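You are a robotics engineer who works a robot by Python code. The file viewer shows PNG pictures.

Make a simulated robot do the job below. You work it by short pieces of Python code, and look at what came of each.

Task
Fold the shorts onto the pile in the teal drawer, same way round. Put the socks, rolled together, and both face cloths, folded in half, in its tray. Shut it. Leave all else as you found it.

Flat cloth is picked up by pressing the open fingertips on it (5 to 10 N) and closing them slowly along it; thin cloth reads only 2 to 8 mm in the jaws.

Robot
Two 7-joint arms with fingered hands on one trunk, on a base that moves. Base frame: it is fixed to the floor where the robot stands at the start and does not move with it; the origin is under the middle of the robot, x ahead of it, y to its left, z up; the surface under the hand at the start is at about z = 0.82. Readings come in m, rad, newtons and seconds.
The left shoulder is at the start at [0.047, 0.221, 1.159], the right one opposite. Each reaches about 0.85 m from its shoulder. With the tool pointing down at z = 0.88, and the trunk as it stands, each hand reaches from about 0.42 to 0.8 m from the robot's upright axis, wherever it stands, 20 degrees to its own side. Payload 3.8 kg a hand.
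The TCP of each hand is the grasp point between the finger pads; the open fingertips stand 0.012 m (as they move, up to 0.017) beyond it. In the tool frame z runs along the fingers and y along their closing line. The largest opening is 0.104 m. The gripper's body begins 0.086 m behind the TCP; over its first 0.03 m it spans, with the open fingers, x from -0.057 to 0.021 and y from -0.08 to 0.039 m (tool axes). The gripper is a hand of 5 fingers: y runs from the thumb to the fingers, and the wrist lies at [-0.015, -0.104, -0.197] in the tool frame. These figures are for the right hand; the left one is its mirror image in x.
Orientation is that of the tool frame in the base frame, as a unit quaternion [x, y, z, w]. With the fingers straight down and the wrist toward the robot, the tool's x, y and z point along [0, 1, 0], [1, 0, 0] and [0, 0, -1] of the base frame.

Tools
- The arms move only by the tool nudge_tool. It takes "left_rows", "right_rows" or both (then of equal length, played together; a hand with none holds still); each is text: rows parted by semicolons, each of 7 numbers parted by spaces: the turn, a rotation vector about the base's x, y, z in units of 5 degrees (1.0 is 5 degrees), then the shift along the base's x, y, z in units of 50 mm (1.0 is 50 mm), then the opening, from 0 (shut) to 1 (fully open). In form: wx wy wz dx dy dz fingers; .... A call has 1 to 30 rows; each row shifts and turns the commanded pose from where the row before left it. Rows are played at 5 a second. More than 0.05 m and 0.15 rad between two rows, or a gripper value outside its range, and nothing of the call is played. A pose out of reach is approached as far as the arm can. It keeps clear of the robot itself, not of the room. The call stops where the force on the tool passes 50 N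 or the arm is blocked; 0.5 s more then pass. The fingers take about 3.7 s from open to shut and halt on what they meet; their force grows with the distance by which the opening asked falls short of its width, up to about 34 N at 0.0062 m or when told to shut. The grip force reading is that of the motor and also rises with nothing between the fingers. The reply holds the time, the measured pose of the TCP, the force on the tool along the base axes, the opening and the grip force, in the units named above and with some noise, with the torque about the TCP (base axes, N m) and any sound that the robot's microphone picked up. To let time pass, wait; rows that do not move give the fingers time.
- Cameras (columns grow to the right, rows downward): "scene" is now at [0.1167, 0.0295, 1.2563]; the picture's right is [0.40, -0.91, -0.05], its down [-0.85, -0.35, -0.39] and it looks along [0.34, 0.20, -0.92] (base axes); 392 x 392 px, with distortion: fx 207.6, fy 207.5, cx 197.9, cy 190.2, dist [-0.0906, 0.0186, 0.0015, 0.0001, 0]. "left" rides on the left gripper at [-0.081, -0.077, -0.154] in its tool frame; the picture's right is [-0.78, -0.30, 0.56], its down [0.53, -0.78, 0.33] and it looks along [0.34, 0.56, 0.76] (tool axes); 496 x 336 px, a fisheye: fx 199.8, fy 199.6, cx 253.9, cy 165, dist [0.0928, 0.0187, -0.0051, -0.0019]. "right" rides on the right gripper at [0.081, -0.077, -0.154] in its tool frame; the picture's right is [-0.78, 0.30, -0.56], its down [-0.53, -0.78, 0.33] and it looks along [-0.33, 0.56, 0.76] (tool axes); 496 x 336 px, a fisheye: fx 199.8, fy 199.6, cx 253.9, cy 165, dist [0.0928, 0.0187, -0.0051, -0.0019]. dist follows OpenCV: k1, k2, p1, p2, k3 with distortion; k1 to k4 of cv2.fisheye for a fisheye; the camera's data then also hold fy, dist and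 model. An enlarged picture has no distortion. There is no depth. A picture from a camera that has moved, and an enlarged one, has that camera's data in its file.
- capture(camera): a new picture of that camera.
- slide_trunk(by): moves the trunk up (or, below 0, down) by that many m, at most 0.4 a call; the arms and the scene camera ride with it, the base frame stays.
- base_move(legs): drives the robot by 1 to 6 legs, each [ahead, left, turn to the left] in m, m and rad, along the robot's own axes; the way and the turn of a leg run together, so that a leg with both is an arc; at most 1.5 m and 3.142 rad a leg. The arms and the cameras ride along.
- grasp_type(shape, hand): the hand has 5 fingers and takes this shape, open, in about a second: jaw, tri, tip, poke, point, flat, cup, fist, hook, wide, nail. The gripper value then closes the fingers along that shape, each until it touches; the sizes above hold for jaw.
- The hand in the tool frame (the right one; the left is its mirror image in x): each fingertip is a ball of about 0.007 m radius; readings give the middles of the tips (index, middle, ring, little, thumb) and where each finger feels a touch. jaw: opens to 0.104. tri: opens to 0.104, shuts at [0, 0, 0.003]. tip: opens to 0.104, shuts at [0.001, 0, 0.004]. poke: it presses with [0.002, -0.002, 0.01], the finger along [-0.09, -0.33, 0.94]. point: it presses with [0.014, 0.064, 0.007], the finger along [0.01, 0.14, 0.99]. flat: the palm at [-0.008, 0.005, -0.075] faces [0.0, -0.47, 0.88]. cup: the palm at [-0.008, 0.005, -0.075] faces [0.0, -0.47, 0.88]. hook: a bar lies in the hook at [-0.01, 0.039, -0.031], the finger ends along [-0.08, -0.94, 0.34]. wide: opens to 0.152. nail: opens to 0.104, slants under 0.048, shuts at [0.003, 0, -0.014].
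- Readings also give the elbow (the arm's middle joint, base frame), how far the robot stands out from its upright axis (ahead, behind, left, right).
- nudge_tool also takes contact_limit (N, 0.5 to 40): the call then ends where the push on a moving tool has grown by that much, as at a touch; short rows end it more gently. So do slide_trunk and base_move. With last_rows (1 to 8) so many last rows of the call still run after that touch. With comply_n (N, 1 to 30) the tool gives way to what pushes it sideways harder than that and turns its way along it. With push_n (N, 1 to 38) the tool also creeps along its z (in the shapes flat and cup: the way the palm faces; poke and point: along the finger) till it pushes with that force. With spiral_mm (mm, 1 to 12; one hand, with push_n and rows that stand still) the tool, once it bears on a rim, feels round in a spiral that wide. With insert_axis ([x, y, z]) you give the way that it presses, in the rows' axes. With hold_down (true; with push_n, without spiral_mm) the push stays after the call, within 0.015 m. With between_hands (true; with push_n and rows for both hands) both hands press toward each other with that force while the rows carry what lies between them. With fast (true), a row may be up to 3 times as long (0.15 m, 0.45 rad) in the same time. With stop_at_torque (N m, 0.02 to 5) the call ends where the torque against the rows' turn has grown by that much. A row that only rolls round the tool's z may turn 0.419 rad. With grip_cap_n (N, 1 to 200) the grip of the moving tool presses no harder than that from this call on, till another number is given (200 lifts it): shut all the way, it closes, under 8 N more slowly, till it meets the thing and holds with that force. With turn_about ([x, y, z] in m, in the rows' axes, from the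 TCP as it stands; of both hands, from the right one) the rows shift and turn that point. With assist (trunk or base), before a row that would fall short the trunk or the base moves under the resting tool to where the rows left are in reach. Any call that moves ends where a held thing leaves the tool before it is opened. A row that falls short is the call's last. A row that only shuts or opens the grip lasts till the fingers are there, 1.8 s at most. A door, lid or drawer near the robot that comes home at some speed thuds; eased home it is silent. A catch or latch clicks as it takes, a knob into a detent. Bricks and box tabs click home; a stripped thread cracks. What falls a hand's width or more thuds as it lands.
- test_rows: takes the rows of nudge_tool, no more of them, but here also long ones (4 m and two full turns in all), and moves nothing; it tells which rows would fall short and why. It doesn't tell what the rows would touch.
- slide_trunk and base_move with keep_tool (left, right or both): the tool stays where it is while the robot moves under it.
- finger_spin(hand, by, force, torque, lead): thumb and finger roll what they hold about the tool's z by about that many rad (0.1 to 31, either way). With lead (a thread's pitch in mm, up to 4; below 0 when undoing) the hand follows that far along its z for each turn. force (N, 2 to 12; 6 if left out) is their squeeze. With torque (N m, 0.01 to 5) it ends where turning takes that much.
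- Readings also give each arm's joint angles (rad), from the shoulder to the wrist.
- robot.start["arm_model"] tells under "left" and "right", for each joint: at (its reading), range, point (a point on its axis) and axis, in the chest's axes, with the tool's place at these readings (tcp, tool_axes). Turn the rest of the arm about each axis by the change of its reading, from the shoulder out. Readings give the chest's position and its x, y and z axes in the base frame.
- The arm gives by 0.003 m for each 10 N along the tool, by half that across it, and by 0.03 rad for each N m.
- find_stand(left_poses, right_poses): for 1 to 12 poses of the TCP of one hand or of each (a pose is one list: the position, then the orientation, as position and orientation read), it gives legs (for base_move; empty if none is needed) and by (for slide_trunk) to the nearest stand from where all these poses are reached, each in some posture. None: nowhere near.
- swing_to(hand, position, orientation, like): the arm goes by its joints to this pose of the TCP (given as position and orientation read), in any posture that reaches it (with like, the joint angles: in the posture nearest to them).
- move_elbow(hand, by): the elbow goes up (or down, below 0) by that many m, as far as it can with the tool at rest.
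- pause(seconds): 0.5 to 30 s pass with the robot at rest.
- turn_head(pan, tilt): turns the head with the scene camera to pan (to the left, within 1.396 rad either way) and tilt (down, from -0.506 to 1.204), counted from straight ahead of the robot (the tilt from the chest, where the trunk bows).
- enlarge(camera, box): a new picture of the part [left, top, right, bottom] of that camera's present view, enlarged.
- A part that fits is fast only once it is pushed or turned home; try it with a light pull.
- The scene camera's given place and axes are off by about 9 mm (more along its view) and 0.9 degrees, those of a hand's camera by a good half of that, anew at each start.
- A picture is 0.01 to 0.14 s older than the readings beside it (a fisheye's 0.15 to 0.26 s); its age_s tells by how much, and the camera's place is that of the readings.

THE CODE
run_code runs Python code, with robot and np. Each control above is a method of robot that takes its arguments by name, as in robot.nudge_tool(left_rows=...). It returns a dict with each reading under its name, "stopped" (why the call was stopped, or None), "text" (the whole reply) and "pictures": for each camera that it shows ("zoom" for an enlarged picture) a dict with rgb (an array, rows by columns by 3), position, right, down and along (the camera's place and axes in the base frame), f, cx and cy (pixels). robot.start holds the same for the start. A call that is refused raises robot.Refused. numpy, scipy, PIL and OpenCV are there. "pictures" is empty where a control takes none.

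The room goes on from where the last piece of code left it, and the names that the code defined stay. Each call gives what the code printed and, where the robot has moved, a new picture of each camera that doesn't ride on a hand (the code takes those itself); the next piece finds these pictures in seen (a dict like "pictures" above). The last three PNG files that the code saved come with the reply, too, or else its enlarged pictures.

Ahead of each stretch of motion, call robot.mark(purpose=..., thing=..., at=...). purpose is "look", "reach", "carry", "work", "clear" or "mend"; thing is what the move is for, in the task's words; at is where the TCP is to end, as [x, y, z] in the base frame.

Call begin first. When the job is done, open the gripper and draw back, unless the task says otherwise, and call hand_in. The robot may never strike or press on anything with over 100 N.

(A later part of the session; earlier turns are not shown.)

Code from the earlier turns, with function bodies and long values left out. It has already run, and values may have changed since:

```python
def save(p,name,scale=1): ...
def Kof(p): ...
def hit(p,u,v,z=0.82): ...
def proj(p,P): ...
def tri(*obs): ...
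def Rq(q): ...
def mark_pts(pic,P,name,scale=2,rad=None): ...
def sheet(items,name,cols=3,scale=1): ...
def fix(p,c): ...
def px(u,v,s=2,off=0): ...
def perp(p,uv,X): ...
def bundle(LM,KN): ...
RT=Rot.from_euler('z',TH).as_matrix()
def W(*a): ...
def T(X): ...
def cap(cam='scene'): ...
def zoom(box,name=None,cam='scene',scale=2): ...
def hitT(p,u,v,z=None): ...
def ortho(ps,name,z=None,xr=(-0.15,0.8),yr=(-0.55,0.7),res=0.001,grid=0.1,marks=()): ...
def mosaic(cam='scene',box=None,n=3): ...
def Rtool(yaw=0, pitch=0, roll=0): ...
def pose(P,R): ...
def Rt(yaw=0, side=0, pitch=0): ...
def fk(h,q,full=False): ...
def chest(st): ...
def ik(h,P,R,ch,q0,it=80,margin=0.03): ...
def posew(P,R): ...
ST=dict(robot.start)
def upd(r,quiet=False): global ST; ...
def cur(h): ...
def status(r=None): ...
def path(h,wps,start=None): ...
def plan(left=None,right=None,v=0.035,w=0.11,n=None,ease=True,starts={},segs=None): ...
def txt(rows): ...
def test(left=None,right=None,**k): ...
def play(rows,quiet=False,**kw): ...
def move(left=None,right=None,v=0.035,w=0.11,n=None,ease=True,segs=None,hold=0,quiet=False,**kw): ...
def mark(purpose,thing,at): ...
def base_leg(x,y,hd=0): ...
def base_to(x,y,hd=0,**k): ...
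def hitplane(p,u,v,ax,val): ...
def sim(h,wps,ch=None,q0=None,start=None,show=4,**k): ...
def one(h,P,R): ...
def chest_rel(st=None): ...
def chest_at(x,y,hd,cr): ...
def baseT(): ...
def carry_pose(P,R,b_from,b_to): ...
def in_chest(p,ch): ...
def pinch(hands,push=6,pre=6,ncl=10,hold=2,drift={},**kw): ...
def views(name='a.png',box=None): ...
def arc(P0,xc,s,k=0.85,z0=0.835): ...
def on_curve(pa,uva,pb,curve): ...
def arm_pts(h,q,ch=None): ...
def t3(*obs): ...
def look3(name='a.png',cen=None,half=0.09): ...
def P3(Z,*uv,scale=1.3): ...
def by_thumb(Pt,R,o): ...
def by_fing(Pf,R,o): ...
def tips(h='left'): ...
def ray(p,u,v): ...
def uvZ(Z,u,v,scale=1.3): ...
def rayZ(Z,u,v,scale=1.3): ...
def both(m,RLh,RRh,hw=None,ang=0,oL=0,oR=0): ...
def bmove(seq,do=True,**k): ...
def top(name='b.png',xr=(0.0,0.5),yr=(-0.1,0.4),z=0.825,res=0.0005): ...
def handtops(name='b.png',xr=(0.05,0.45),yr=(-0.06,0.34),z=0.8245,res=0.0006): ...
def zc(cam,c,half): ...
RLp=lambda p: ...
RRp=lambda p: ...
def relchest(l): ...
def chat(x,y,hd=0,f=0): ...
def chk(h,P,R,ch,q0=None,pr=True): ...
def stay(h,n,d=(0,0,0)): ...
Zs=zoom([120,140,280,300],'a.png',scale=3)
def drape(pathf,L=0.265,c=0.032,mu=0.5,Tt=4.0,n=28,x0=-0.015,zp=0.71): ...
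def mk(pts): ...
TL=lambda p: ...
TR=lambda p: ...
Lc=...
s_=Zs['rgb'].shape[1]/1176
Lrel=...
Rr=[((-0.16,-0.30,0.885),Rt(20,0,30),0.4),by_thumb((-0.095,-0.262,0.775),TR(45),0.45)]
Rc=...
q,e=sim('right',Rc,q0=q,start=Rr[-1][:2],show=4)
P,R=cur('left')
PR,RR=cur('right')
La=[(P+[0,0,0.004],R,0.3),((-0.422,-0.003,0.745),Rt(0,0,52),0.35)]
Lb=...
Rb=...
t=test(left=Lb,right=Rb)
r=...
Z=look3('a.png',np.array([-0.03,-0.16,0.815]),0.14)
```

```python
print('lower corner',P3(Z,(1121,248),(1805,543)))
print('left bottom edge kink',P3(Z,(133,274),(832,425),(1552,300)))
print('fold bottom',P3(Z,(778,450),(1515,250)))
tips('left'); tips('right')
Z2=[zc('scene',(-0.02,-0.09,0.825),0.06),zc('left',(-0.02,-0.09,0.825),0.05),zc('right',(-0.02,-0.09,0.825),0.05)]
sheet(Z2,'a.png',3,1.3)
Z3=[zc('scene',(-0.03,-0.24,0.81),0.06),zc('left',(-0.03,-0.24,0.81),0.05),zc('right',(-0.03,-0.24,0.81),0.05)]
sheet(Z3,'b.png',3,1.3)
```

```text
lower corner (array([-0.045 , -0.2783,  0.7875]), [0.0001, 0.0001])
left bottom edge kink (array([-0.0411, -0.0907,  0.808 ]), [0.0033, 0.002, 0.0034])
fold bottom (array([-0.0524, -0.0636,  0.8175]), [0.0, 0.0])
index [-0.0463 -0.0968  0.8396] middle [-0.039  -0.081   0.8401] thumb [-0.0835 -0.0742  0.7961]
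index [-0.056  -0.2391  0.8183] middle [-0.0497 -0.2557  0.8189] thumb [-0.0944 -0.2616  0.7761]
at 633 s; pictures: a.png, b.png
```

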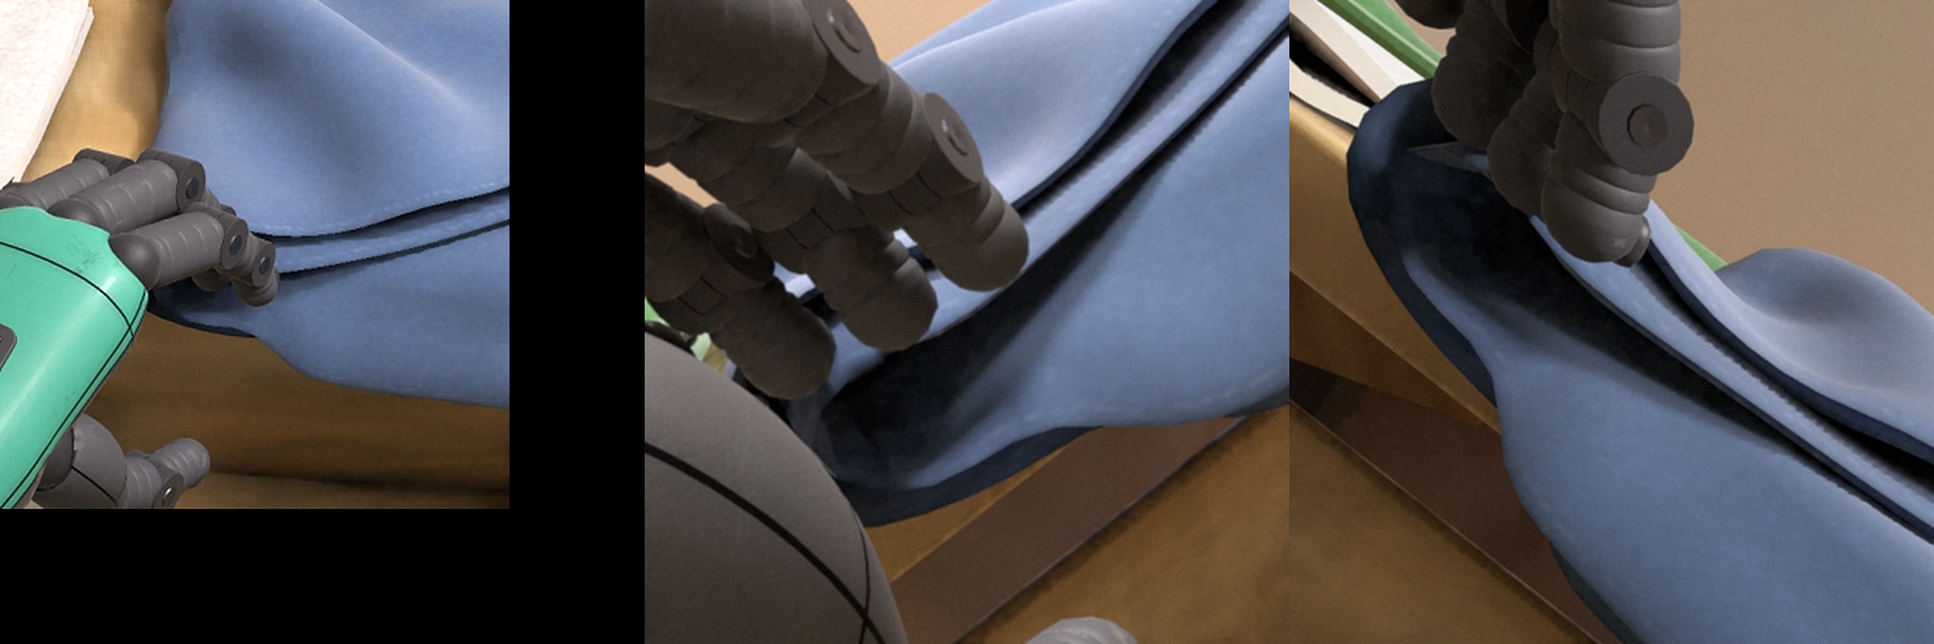

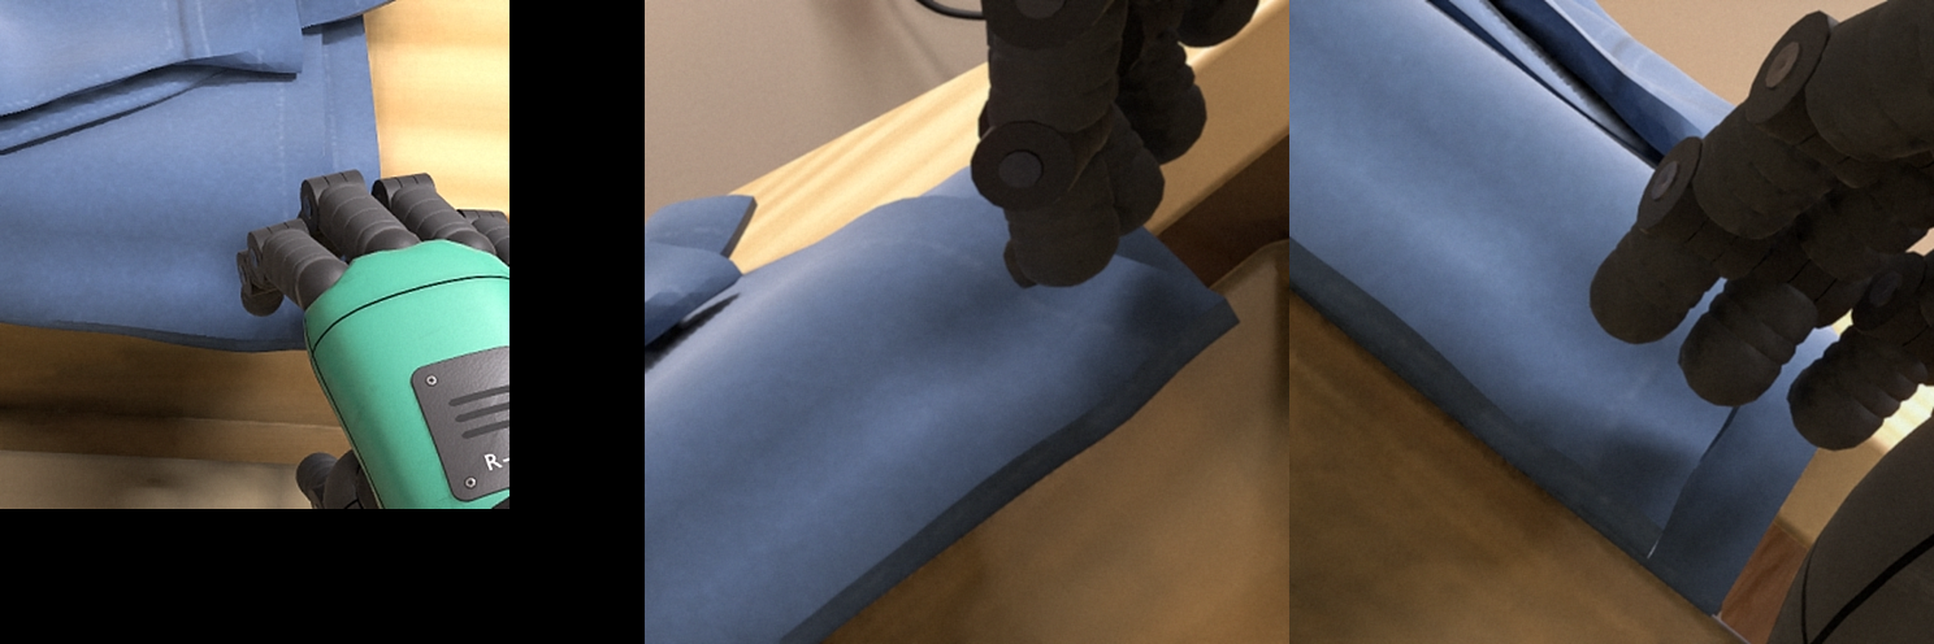

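```python
L=[by_thumb((-0.075,-0.083,0.794),TL(45),0.85),by_thumb((-0.040,-0.098,0.793),TL(45),0.85),by_thumb((-0.027,-0.10,0.805),TL(45),0.85),by_thumb((-0.025,-0.098,0.835),TL(45),0.7),by_thumb((0.012,-0.084,0.836),TL(45),0.55)]
R_=[by_thumb((-0.083,-0.256,0.772),TR(45),0.82),by_thumb((-0.042,-0.242,0.771),TR(45),0.82),by_thumb((-0.028,-0.238,0.785),TR(45),0.82),by_thumb((-0.026,-0.238,0.828),TR(45),0.68),by_thumb((-0.020,-0.238,0.836),TR(45),0.5)]
mark('reach','shorts',by_thumb((0.012,-0.084,0.836),TL(45),0)[0])
t=test(left=L,right=R_,segs=[6,2.5,1.5,3,3])
if 'every row' in t['text']: r=move(left=L,right=R_,segs=[6,2.5,1.5,3,3])
tips('left'); tips('right')
Z=look3('a.png',np.array([-0.0,-0.16,0.84]),0.13)
Z2=[zc('left',(0.0,-0.085,0.845),0.06),zc('right',(0.0,-0.085,0.845),0.06),zc('left',(-0.02,-0.24,0.84),0.06),zc('right',(-0.02,-0.24,0.84),0.06)]
sheet(Z2,'b.png',4,1)
```

```text
18 rows: every row is in reach
left fingertips at the last pose, as now bent (base frame): [[0.396, 0.071, 0.882], [0.401, 0.087, 0.882], [0.402, 0.103, 0.885], [0.4, 0.119, 0.895], [0.355, 0.089, 0.839]]
right fingertips at the last pose, as now bent (base frame): [[0.375, -0.038, 0.88], [0.383, -0.053, 0.88], [0.389, -0.069, 0.884], [0.39, -0.086, 0.894], [0.339, -0.064, 0.838]]
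t=637.7 stopped: None | base T [-0.6652 -0.2527] hd -0.2
   left [ 0.0349 -0.0935  0.8629] F [-0.7  0.1  0.1] w 0.0591 g 0.0 q [ 0.68  0.56 -0.64  1.37  0.63 -0.14  0.11] elb [-0.47  0.11  0.95]
   right [ 0.0012 -0.2295  0.861 ] F [0.8 0.3 0. ] w 0.0521 g 0.0 q [ 1.01  0.44 -1.3   1.42 -0.56 -0.55  1.6 ] elb [-0.4  -0.57  0.99]
   > left joints allow a turn about the tool's z of: [0.175, -0.698]
   > right joints allow a turn about the tool's z of: [2.967, -5.585]
   > stops so far: 3
index [ 0.0591 -0.1096  0.8859] middle [ 0.0659 -0.0937  0.8858] thumb [ 0.0104 -0.0833  0.8328]
index [ 0.0235 -0.2139  0.8811] middle [ 0.0292 -0.2306  0.8821] thumb [-0.019  -0.2382  0.8353]
at 638 s; pictures: scene, a.png, b.png
```

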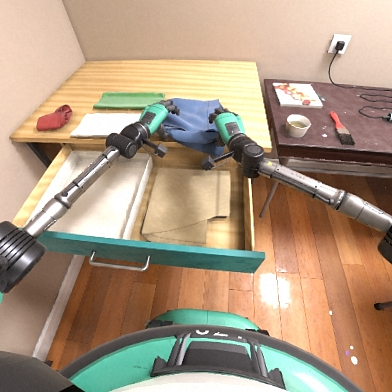

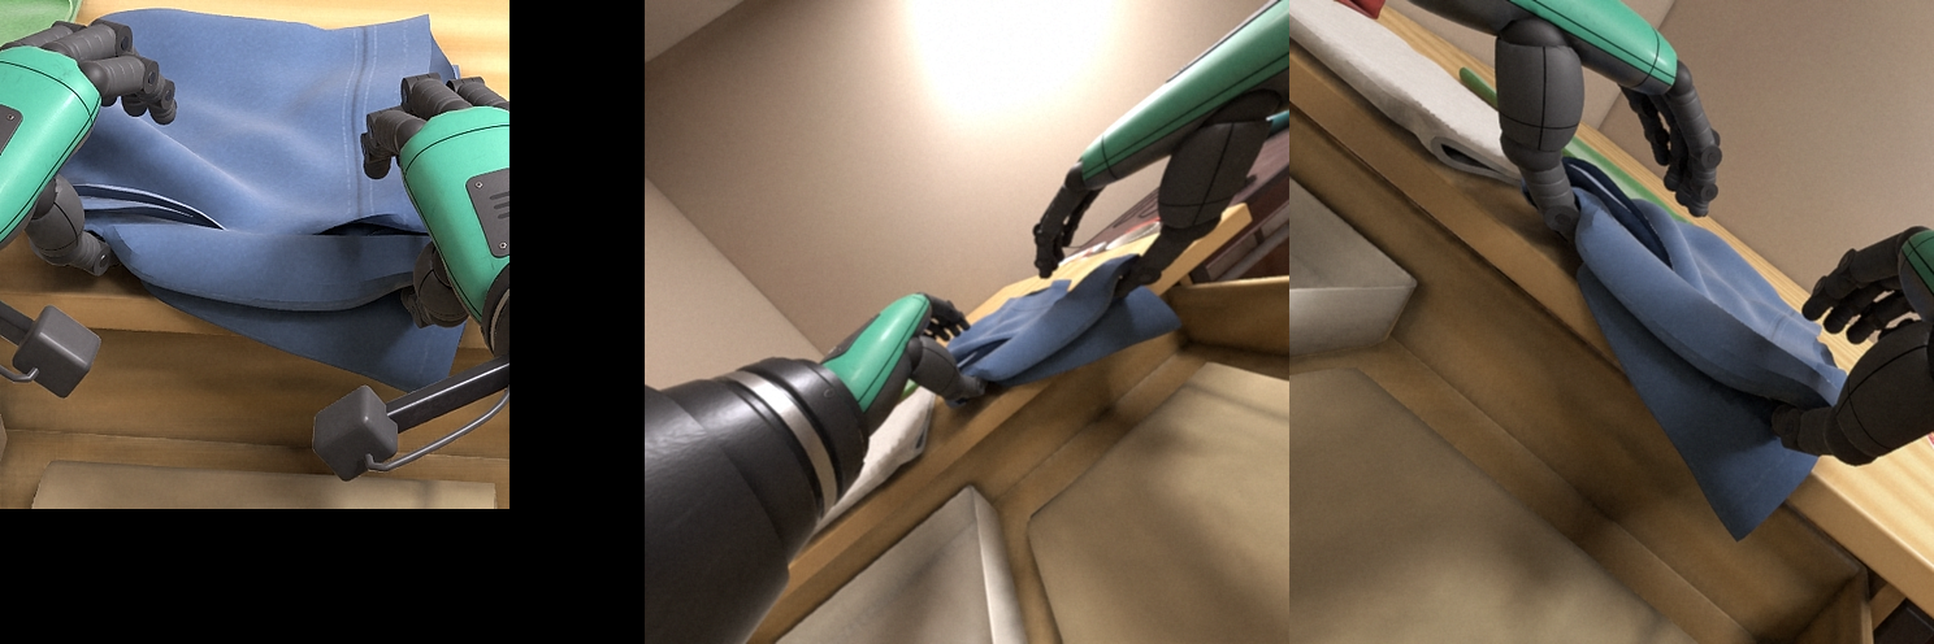

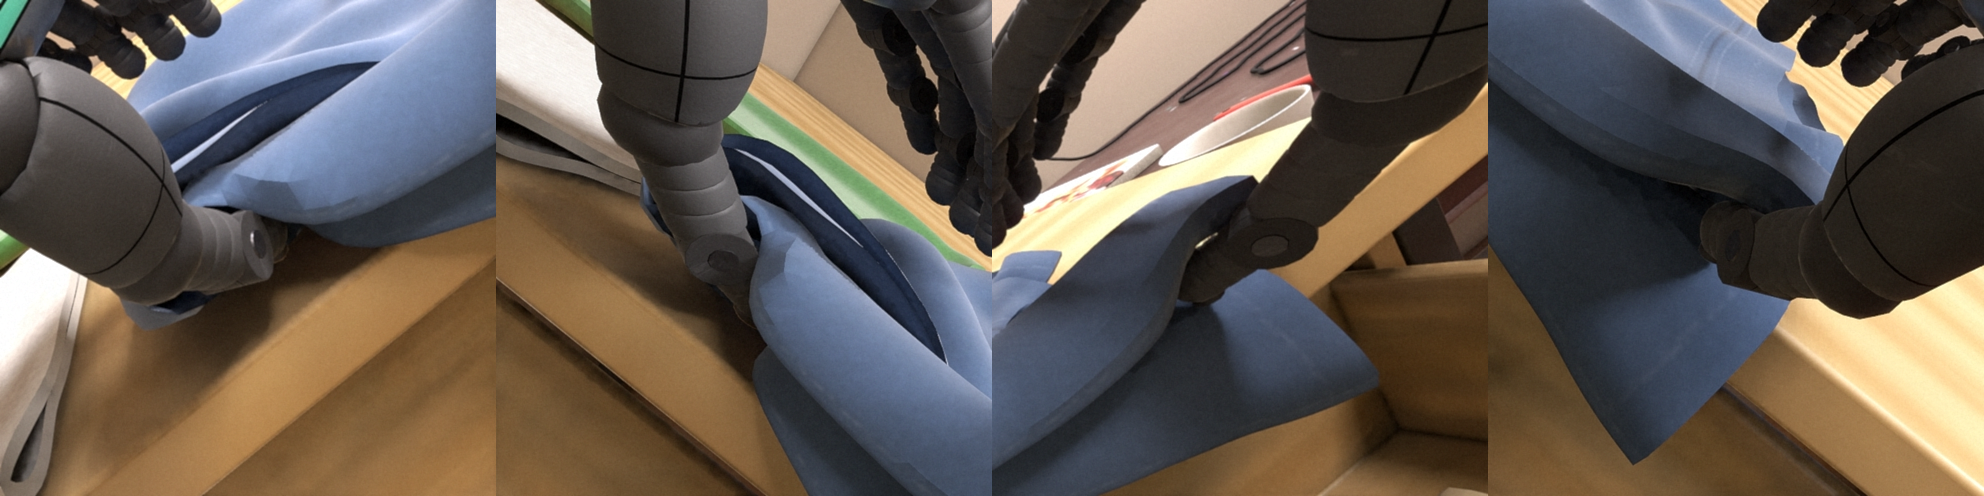

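```python
def bright(p,g=0.6):
    q=dict(p); q['rgb']=(255*(p['rgb']/255.)**g).astype(np.uint8); return q
def zc2(cam,c,s):
    p=cap(cam); uv=proj(p,W(np.array(c,float))); h,w=p['rgb'].shape[:2]; u=np.clip(uv[0],s,w-s); v=np.clip(uv[1],s,h-s)
    return zoom([u-s,v-s,u+s,v+s],cam=cam)
Z2=[zc2('scene',(0.005,-0.085,0.835),16),zc2('left',(0.005,-0.085,0.835),35),zc2('right',(0.005,-0.085,0.835),35)]
sheet([bright(z) for z in Z2],'a.png',3,1.3)
Z3=[zc2('scene',(-0.02,-0.2,0.82),26),zc2('left',(-0.02,-0.23,0.82),45),zc2('right',(-0.02,-0.2,0.82),70)]
sheet([bright(z) for z in Z3],'b.png',3,1.3)
```

```text
at 638 s; pictures: a.png, b.png
```

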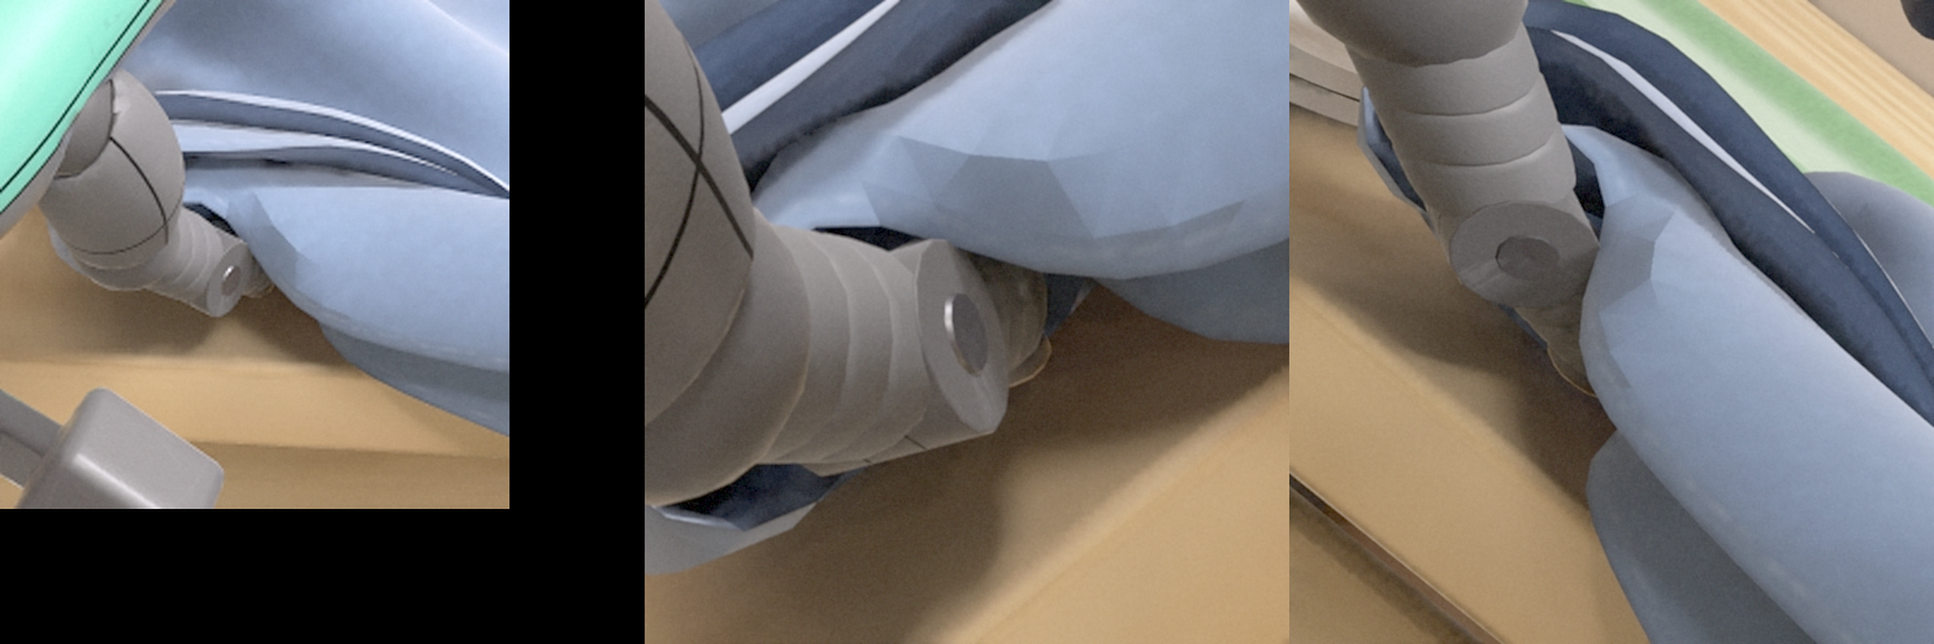

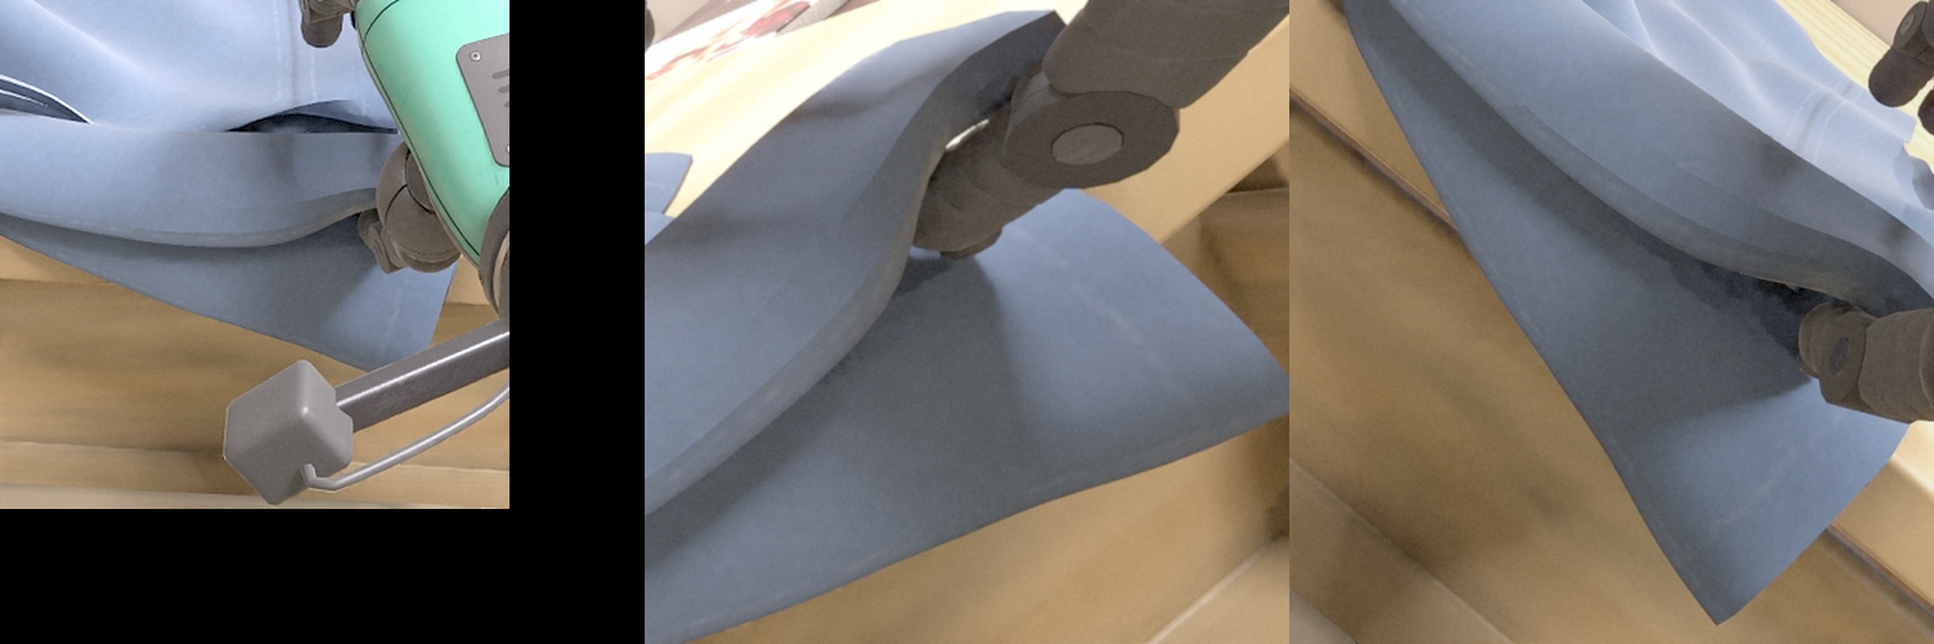

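```python
def curve3(Za,pa,Zb,pb):
    # match points of curve a to polyline b by least ray distance
    pb=np.array(pb,float); s=np.linspace(0,len(pb)-1,120); dens=np.stack([np.interp(s,range(len(pb)),pb[:,k]) for k in(0,1)],1)
    for a in pa:
        best=min((P3(Za,a,tuple(b)) for b in dens),key=lambda r:sum(r[1])); print(a,best)
print('top layer'); curve3(Z2,[(165,92),(230,93),(320,110),(420,147)],Z2,[(1525,0),(1570,3),(1615,15),(1670,45),(1740,115),(1815,185),(1880,265)])
print('2nd layer'); curve3(Z2,[(180,124),(260,126),(340,140),(420,168)],Z2,[(1530,28),(1570,35),(1620,70),(1680,125),(1750,185),(1820,240)])
print('joint L',P3(Z2,(229,277),(964,333),(1527,255)))
print('joint R',P3(Z3,(375,236),(1088,158),(1842,355)))
print('lower corner',P3(Z3,(1292,385),(1718,626)))
```

```text
top layer
(165, 92) (array([ 0.014 , -0.0677,  0.8701]), [0.0, 0.0])
(230, 93) (array([ 0.0175, -0.0803,  0.8679]), [0.0001, 0.0001])
(320, 110) (array([ 0.0189, -0.0984,  0.8636]), [0.0001, 0.0001])
(420, 147) (array([-0.0113, -0.1215,  0.8742]), [0.005, 0.005])
2nd layer
(180, 124) (array([ 0.0135, -0.0697,  0.8626]), [0.0001, 0.0001])
(260, 126) (array([ 0.0154, -0.0862,  0.8617]), [0.0, 0.0])
(340, 140) (array([-0.0005, -0.1042,  0.8681]), [0.0034, 0.0034])
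(420, 168) (array([-0.0235, -0.1226,  0.8764]), [0.0069, 0.0069])
joint L (array([-0.0213, -0.0854,  0.8484]), [0.003, 0.0018, 0.0027])
joint R (array([-0.0437, -0.2391,  0.8476]), [0.0053, 0.0037, 0.002])
lower corner (array([-0.1768, -0.2162,  0.9115]), [0.0, 0.0])
at 638 s; pictures: none, as the robot has not moved
```

```python
ch=chest(ST); qL=ST['left_joint angles']
for R in (Rt(-90,0,0),Rt(-90,15,0),Rt(-90,25,0),Rt(-75,15,0),Rt(-75,22,0),Rt(-65,15,0)):
    chk('left',(0.05,-0.052,0.835),R,ch,qL)
for R in (Rt(-90,15,0),Rt(-75,15,0),Rt(-75,0,0)):
    chk('left',(-0.21,-0.055,0.725),R,ch,qL)
qR=ST['right_joint angles']
for P_,R in (by_thumb((-0.095,-0.245,0.763),Rt(5,0,62),0.6)[:2],by_thumb((-0.028,-0.238,0.763),Rt(5,0,62),0.6)[:2]):
    q,e=chk('right',P_,R,ch,qR); print([np.round(T(ch[0]+ch[1]@x),3) for x in fk('right',q,True)[2][3:]])
```

```text
left (0.05, -0.052, 0.835) e 0.077 [ 1.56  0.14 -2.52  0.12  0.08  1.4   1.34] elb [-0.34 -0.    1.1 ]
   left (0.05, -0.052, 0.835) e 0.031 [ 1.52  0.14 -2.53  0.06  0.13  1.24  1.17] elb [-0.34 -0.01  1.08]
   left (0.05, -0.052, 0.835) e 0.000 [ 1.59  0.22 -2.52  0.28  0.18  1.02  1.  ] elb [-0.34  0.02  1.11]
   left (0.05, -0.052, 0.835) e 0.003 [ 1.59  0.18 -2.51  0.23  0.07  1.    1.39] elb [-0.33  0.01  1.1 ]
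   left (0.05, -0.052, 0.835) e 0.000 [ 1.76  0.33 -2.5   0.68  0.05  0.68  1.28] elb [-0.34  0.05  1.15]
   left (0.05, -0.052, 0.835) e 0.000 [ 1.47  0.41 -1.52  0.6   1.99 -0.85 -1.27] elb [-0.35  0.06  1.1 ]
   left (-0.21, -0.055, 0.725) e 0.000 [ 1.85  0.87 -2.54  1.71 -0.29  0.29  1.09] elb [-0.42  0.18  1.17]
   left (-0.21, -0.055, 0.725) e 0.000 [ 1.76  0.98 -2.39  1.82  1.75 -0.14 -0.85] elb [-0.44  0.2   1.15]
   left (-0.21, -0.055, 0.725) e 0.000 [ 1.85  0.81 -2.53  1.62 -0.32  0.38  1.52] elb [-0.41  0.17  1.17]
   right [-0.0784 -0.2435  0.7986] e 0.000 [ 0.63  0.31 -1.25  1.36 -1.35 -1.03  2.  ] elb [-0.47 -0.53  0.91]
[array([-0.474, -0.533,  0.912]), array([-0.41 , -0.461,  0.86 ]), array([-0.299, -0.278,  0.799]), array([-0.245, -0.273,  0.808])]
   right [-0.0114 -0.2365  0.7986] e 0.000 [ 0.75  0.16 -1.21  1.05 -1.39 -0.92  2.14] elb [-0.44 -0.49  0.93]
[array([-0.441, -0.491,  0.927]), array([-0.368, -0.433,  0.871]), array([-0.232, -0.271,  0.799]), array([-0.178, -0.266,  0.808])]
at 638 s; pictures: none, as the robot has not moved
```

```python
RS=Rt(-68,15,0); RU=Rt(5,0,58)
L=[by_thumb((-0.055,-0.075,0.838),TL(45),0.55),((-0.03,-0.075,0.895),Rt(-38,4,25),0.55),((0.045,-0.054,0.895),Rt(-62,14,5),0.52),((0.055,-0.054,0.872),RS,0.5)]
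R_=[by_thumb((-0.072,-0.243,0.832),Rt(18,0,47),0.55),by_thumb((-0.08,-0.245,0.80),Rt(10,0,54),0.66),by_thumb((-0.068,-0.243,0.766),RU,0.7),by_thumb((-0.029,-0.24,0.765),RU,0.7)]
sim('left',L+[((0.055,-0.054,0.835),RS,0.5)],show=3); 
q=np.array(ST['right_joint angles'])
for w_ in R_:
    q,e=chk('right',w_[0],w_[1],ch,q); print('     ',[np.round(T(ch[0]+ch[1]@x),3) for x in fk('right',q,True)[2][4:]])
t=test(left=L+[((0.055,-0.054,0.835),RS,0.5)],right=R_+[R_[-1]])
```

```text
0 [ 0.0349 -0.0935  0.8629] e 0.000 [ 0.68  0.56 -0.64  1.37  0.63 -0.14  0.11] elb [-0.47  0.11  0.95]
3 [-0.0323 -0.0829  0.8668] e 0.000 [ 0.43  0.66 -0.49  1.68  0.57 -0.25  0.14] elb [-0.52  0.14  0.94]
6 [-0.0308 -0.077   0.8923] e 0.000 [ 0.9   0.92 -0.92  1.63  1.15 -0.41 -0.11] elb [-0.47  0.19  1.03]
9 [-0.0056 -0.0648  0.895 ] e 0.000 [ 1.12  0.8  -1.01  1.37  1.51 -0.7  -0.62] elb [-0.43  0.16  1.05]
12 [ 0.0458 -0.054   0.8948] e 0.000 [ 1.35  0.5  -1.05  0.82  1.59 -0.99 -1.09] elb [-0.36  0.09  1.08]
15 [ 0.055 -0.054  0.835] e 0.000 [ 1.38  0.28 -1.05  0.4   1.62 -1.   -1.4 ] elb [-0.34  0.03  1.08]
   right [-0.0497 -0.2357  0.8601] e 0.000 [ 0.89  0.51 -1.29  1.64 -0.65 -0.75  1.61] elb [-0.43 -0.59  0.97]
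      [array([-0.358, -0.511,  0.942]), array([-0.25 , -0.317,  0.918]), array([-0.198, -0.3  ,  0.913])]
   right [-0.0571 -0.241   0.8354] e 0.000 [ 0.76  0.41 -1.27  1.54 -0.99 -0.9   1.79] elb [-0.45 -0.56  0.94]
      [array([-0.38 , -0.486,  0.902]), array([-0.272, -0.294,  0.867]), array([-0.218, -0.285,  0.868])]
   right [-0.0463 -0.2411  0.8047] e 0.000 [ 0.74  0.29 -1.28  1.32 -1.18 -0.98  1.95] elb [-0.45 -0.53  0.93]
      [array([-0.382, -0.458,  0.879]), array([-0.267, -0.275,  0.821]), array([-0.212, -0.271,  0.825])]
   right [-0.0073 -0.2381  0.8037] e 0.000 [ 0.81  0.21 -1.27  1.13 -1.19 -0.91  2.03] elb [-0.43 -0.5   0.94]
      [array([-0.357, -0.442,  0.886]), array([-0.228, -0.272,  0.82 ]), array([-0.173, -0.268,  0.825])]
15 rows: every row is in reach
left fingertips at the last pose, as now bent (base frame): [[0.403, 0.09, 0.83], [0.417, 0.098, 0.834], [0.43, 0.105, 0.842], [0.441, 0.108, 0.858], [0.371, 0.16, 0.832]]
right fingertips at the last pose, as now bent (base frame): [[0.368, -0.055, 0.83], [0.371, -0.071, 0.83], [0.372, -0.088, 0.833], [0.365, -0.104, 0.84], [0.334, -0.068, 0.774]]
at 638 s; pictures: scene
```

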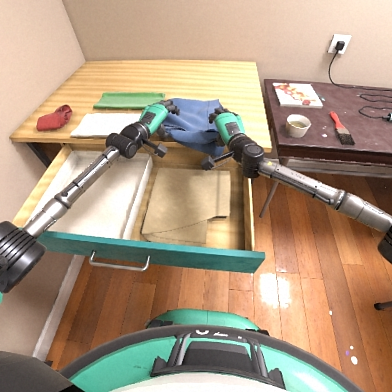

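```python
mark('mend','shorts',(0.055,-0.054,0.872))
Lm=[L[0],L[1],((0.05,-0.054,0.885),RS,0.5)]
r=move(left=Lm,right=R_[:3],v=0.028)
tips('left'); tips('right')
Z=look3('a.png',np.array([-0.0,-0.14,0.82]),0.15)
I=top('b.png',xr=(-0.12,0.32),yr=(-0.34,0.06),z=0.83)
```

```text
t=641.4 stopped: None | base T [-0.6652 -0.2527] hd -0.2
   left [ 0.0496 -0.0541  0.8852] F [-0.3 -0.1  0. ] w 0.0529 g 0.1 q [ 1.37  0.4  -0.98  0.68  1.51 -1.08 -1.22] elb [-0.35  0.06  1.08]
   right [-0.0463 -0.2409  0.8053] F [0.9 0.6 0.4] w 0.0720 g 0.1 q [ 0.77  0.3  -1.33  1.32 -1.14 -1.    1.97] elb [-0.44 -0.53  0.93]
   > left joints allow a turn about the tool's z of: [0.175, -2.618]
   > right joints allow a turn about the tool's z of: [1.92, -2.094]
   > stops so far: 3
index [ 0.0576 -0.087   0.879 ] middle [ 0.0722 -0.0801  0.8844] thumb [ 0.0371 -0.0214  0.8818]
index [-0.0213 -0.2317  0.8388] middle [-0.0192 -0.2493  0.8397] thumb [-0.0665 -0.2429  0.7665]
at 641 s; pictures: scene, a.png, b.png
```

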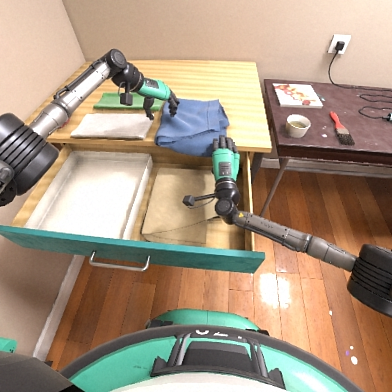

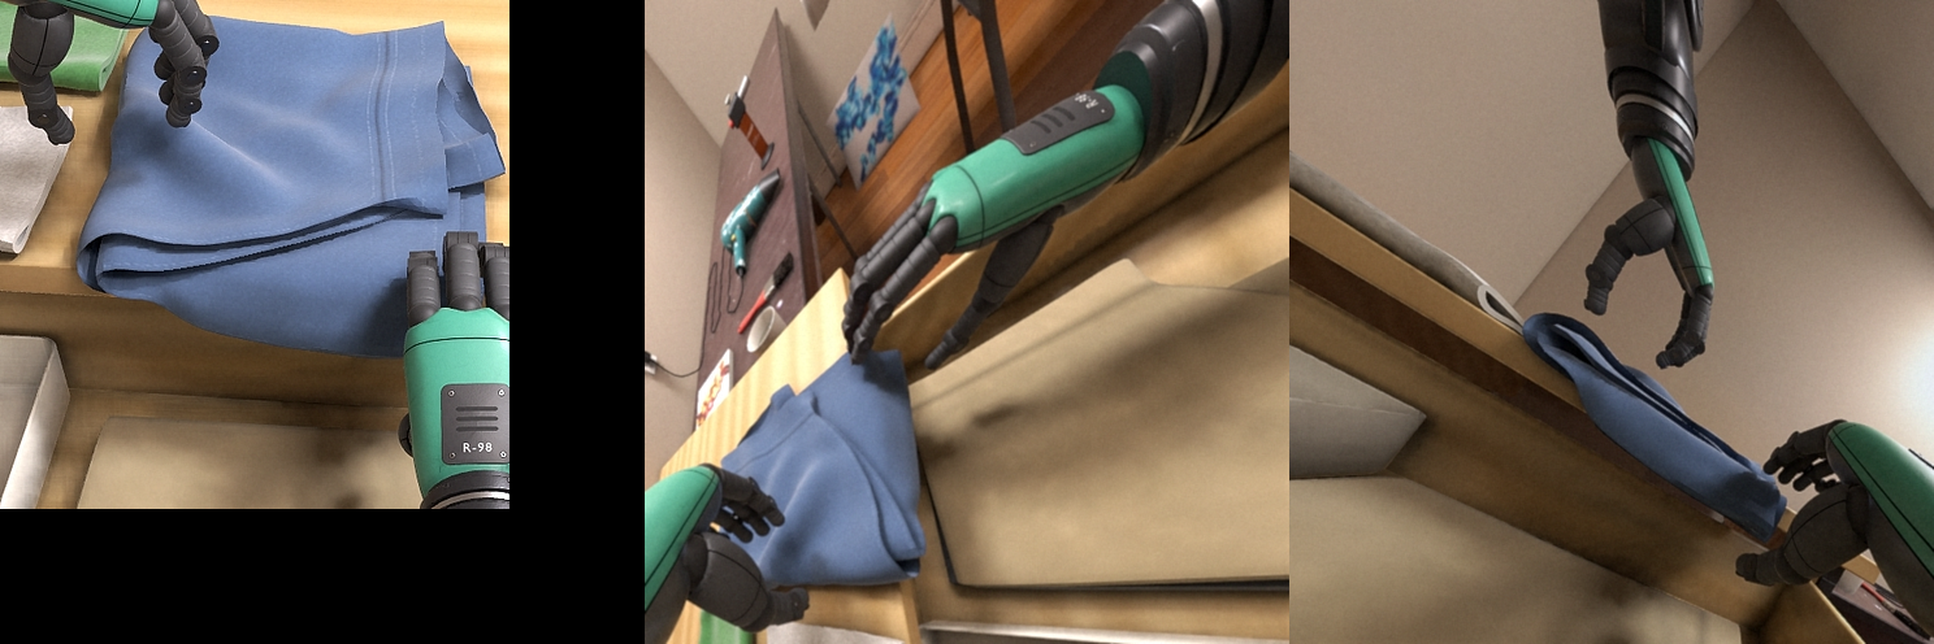

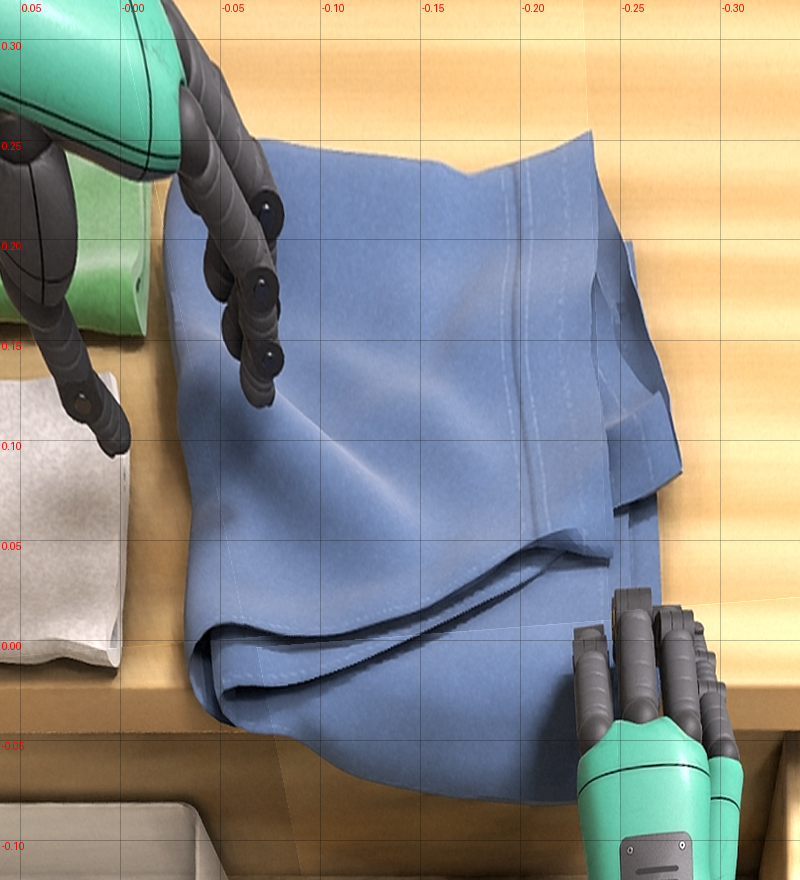

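```python
Z3=[zc2('scene',(-0.03,-0.22,0.80),26),zc2('left',(-0.04,-0.245,0.80),32),zc2('right',(-0.04,-0.24,0.79),55)]
sheet([bright(z) for z in Z3],'b.png',3,1.3)
Z2=[zc2('scene',(0.04,-0.05,0.835),22),zc2('left',(0.03,-0.05,0.83),60),zc2('right',(0.0,-0.05,0.835),40)]
sheet([bright(z,0.8) for z in Z2],'a.png',3,1.3)
```

```text
at 641 s; pictures: b.png, a.png
```

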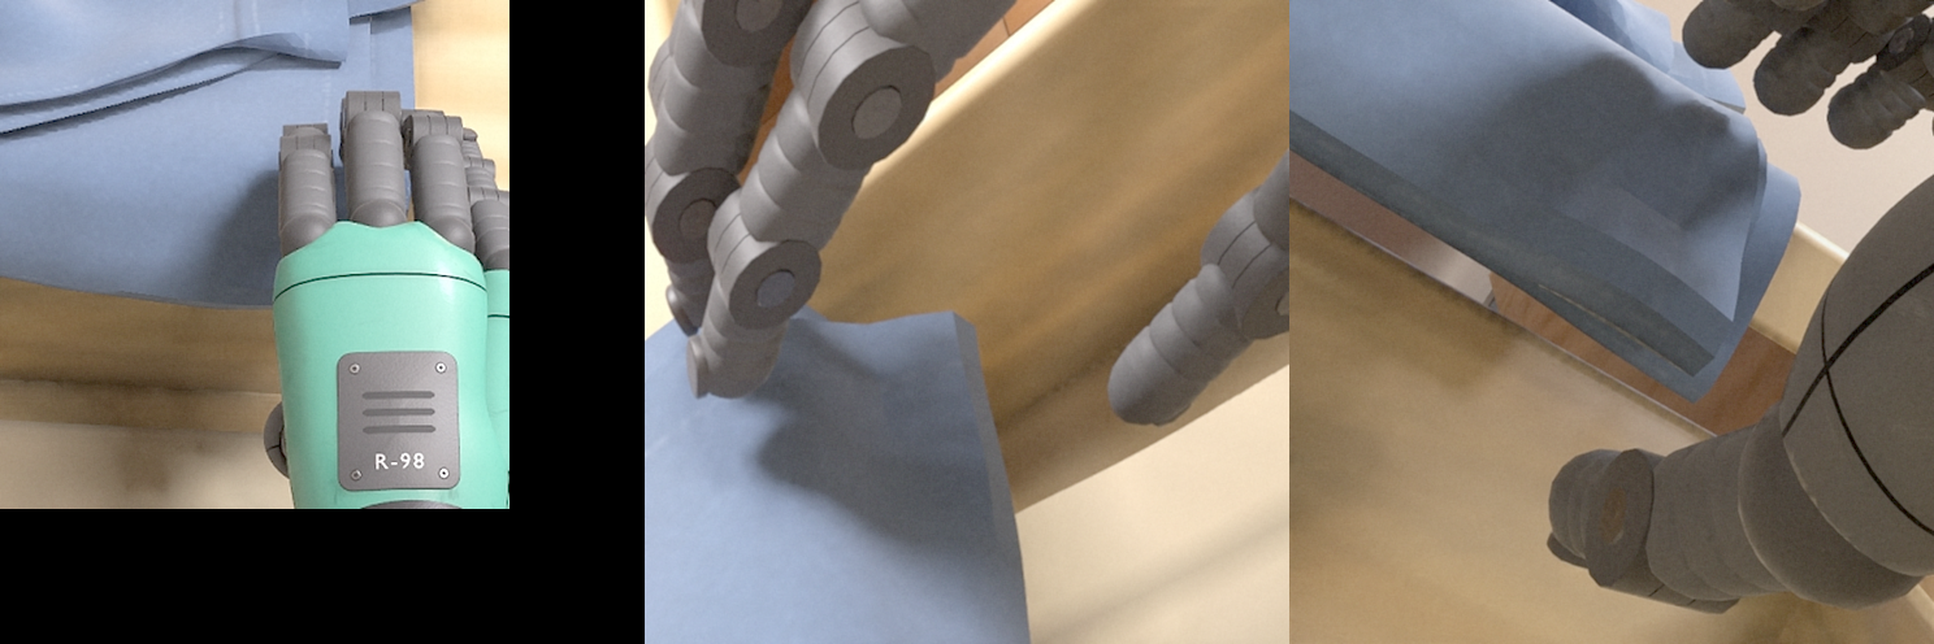

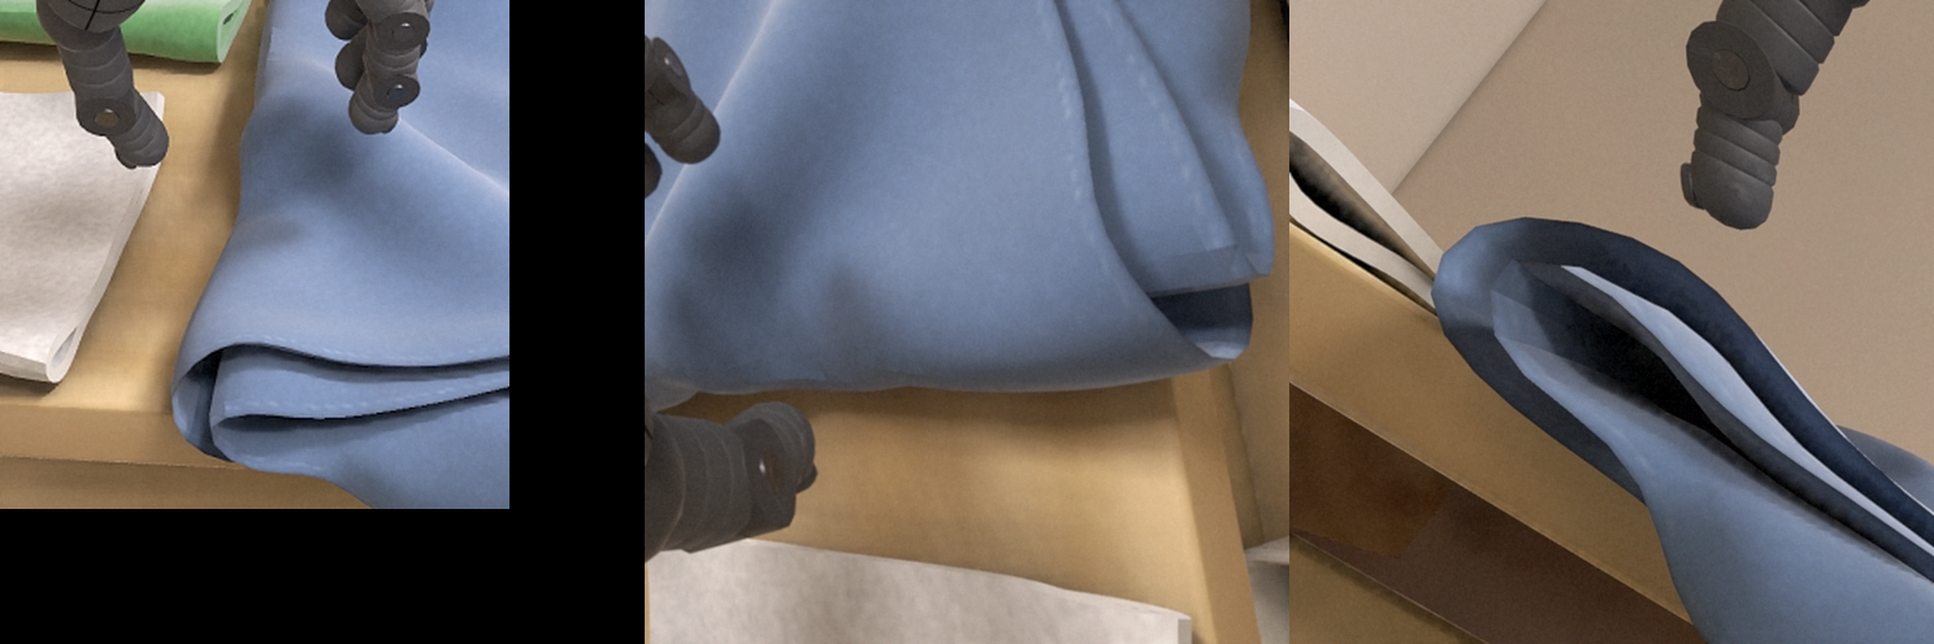

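```python
print('upper corner',P3(Z3,(975,330),(1697,373)),P3(Z3,(955,312),(1714,360)))
print('thumb tip',P3(Z3,(1140,392),(1580,500)))
def rayY(Z_,u,v,ys):
    p_,u_,v_=uvZ(Z_,u,v); o=T(p_['position']); d=T(p_['position']+ray(p_,u_,v_))-o if False else None
    a=hitT(p_,u_,v_,z=o[2]-0.01) ; return o,a
p_,u_,v_=uvZ(Z3,1697,402); o=T(p_['position']); d=(p_['along']+p_['right']*(u_-p_['cx'])/p_['f']+p_['down']*(v_-p_['cy'])/p_['f'])@RT
print(o,[np.round(o+d*(y-o[1])/d[1],4) for y in(-0.255,-0.265,-0.275,-0.28)])
p_,u_,v_=uvZ(Z3,1720,240); d=(p_['along']+p_['right']*(u_-p_['cx'])/p_['f']+p_['down']*(v_-p_['cy'])/p_['f'])@RT
p_,u_,v_=uvZ(Z3,1810,232); d=(p_['along']+p_['right']*(u_-p_['cx'])/p_['f']+p_['down']*(v_-p_['cy'])/p_['f'])@RT
print('table top edge',[np.round(o+d*(x-o[0])/d[0],4) for x in(-0.011,-0.02)])
print('fold edge',[hitT(*uvZ(Z2,u,v),z=0.832) for u,v in((720,392),(850,388),(1000,390),(1150,380))])
print('white edge',[hitT(*uvZ(Z2,u,v),z=0.828) for u,v in((750,540),(900,560),(1100,598))])
print('table edge L',[hitT(*uvZ(Z2,u,v),z=0.8175) for u,v in((1175,400),(1215,620))])
print('L thumb',P3(Z2,(148,147),(790,435),(1740,195)))
```

```text
upper corner (array([-0.0455, -0.2573,  0.7879]), [0.0011, 0.0011]) (array([-0.0438, -0.2599,  0.7913]), [0.0016, 0.0016])
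thumb tip (array([-0.0637, -0.2436,  0.7655]), [0.0006, 0.0006])
[-0.2202 -0.178   0.8189] [array([-0.0549, -0.255 ,  0.7848]), array([-0.0334, -0.265 ,  0.7804]), array([-0.0119, -0.275 ,  0.7759]), array([-0.0012, -0.28  ,  0.7737])]
table top edge [array([-0.011 , -0.2767,  0.818 ]), array([-0.02  , -0.2725,  0.8181])]
fold edge [array([ 0.0996, -0.0322,  0.832 ]), array([ 0.0558, -0.0313,  0.832 ]), array([ 0.0172, -0.0293,  0.832 ]), array([-0.0133, -0.0298,  0.832 ])]
white edge [array([0.0951, 0.0039, 0.828 ]), array([0.0492, 0.0051, 0.828 ]), array([0.0047, 0.0081, 0.828 ])]
table edge L [array([-0.0113, -0.0261,  0.8175]), array([-0.011 ,  0.0116,  0.8175])]
L thumb (array([ 0.0311, -0.0235,  0.8806]), [0.0024, 0.0009, 0.0018])
at 641 s; pictures: none, as the robot has not moved
```

```python
RU=Rt(4,0,59)
R_=[by_thumb((-0.058,-0.24,0.757),RU,0.85),by_thumb((-0.011,-0.236,0.757),RU,0.85),by_thumb((-0.011,-0.236,0.772),RU,0.8),by_thumb((-0.027,-0.236,0.787),RU,0.72),by_thumb((-0.029,-0.236,0.822),RU,0.56)]
mark('mend','shorts',R_[-1][0])
r=move(right=R_,segs=[2.5,3,1.5,2,3])
tips('right')
Z3=[zc2('scene',(-0.03,-0.2,0.82),26),zc2('left',(-0.04,-0.24,0.83),36),zc2('right',(-0.04,-0.225,0.825),65)]
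sheet([bright(z) for z in Z3],'b.png',3,1.3)
```

```text
t=644.8 stopped: None | base T [-0.6652 -0.2527] hd -0.2
   left [ 0.0497 -0.0547  0.8851] F [0.  0.2 0.1] w 0.0529 g 0.1 q [ 1.37  0.4  -0.98  0.67  1.51 -1.08 -1.22] elb [-0.35  0.06  1.09]
   right [-0.0119 -0.2346  0.8551] F [1.1 0.2 0. ] w 0.0574 g 0.0 q [ 0.84  0.27 -1.27  1.32 -1.06 -0.96  1.87] elb [-0.42 -0.52  0.95]
   > right joints allow a turn about the tool's z of: [1.745, -2.269]
   > stops so far: 3
index [ 0.0099 -0.2274  0.8831] middle [ 0.0113 -0.2445  0.8851] thumb [-0.0286 -0.2351  0.8212]
at 645 s; pictures: scene, b.png
```

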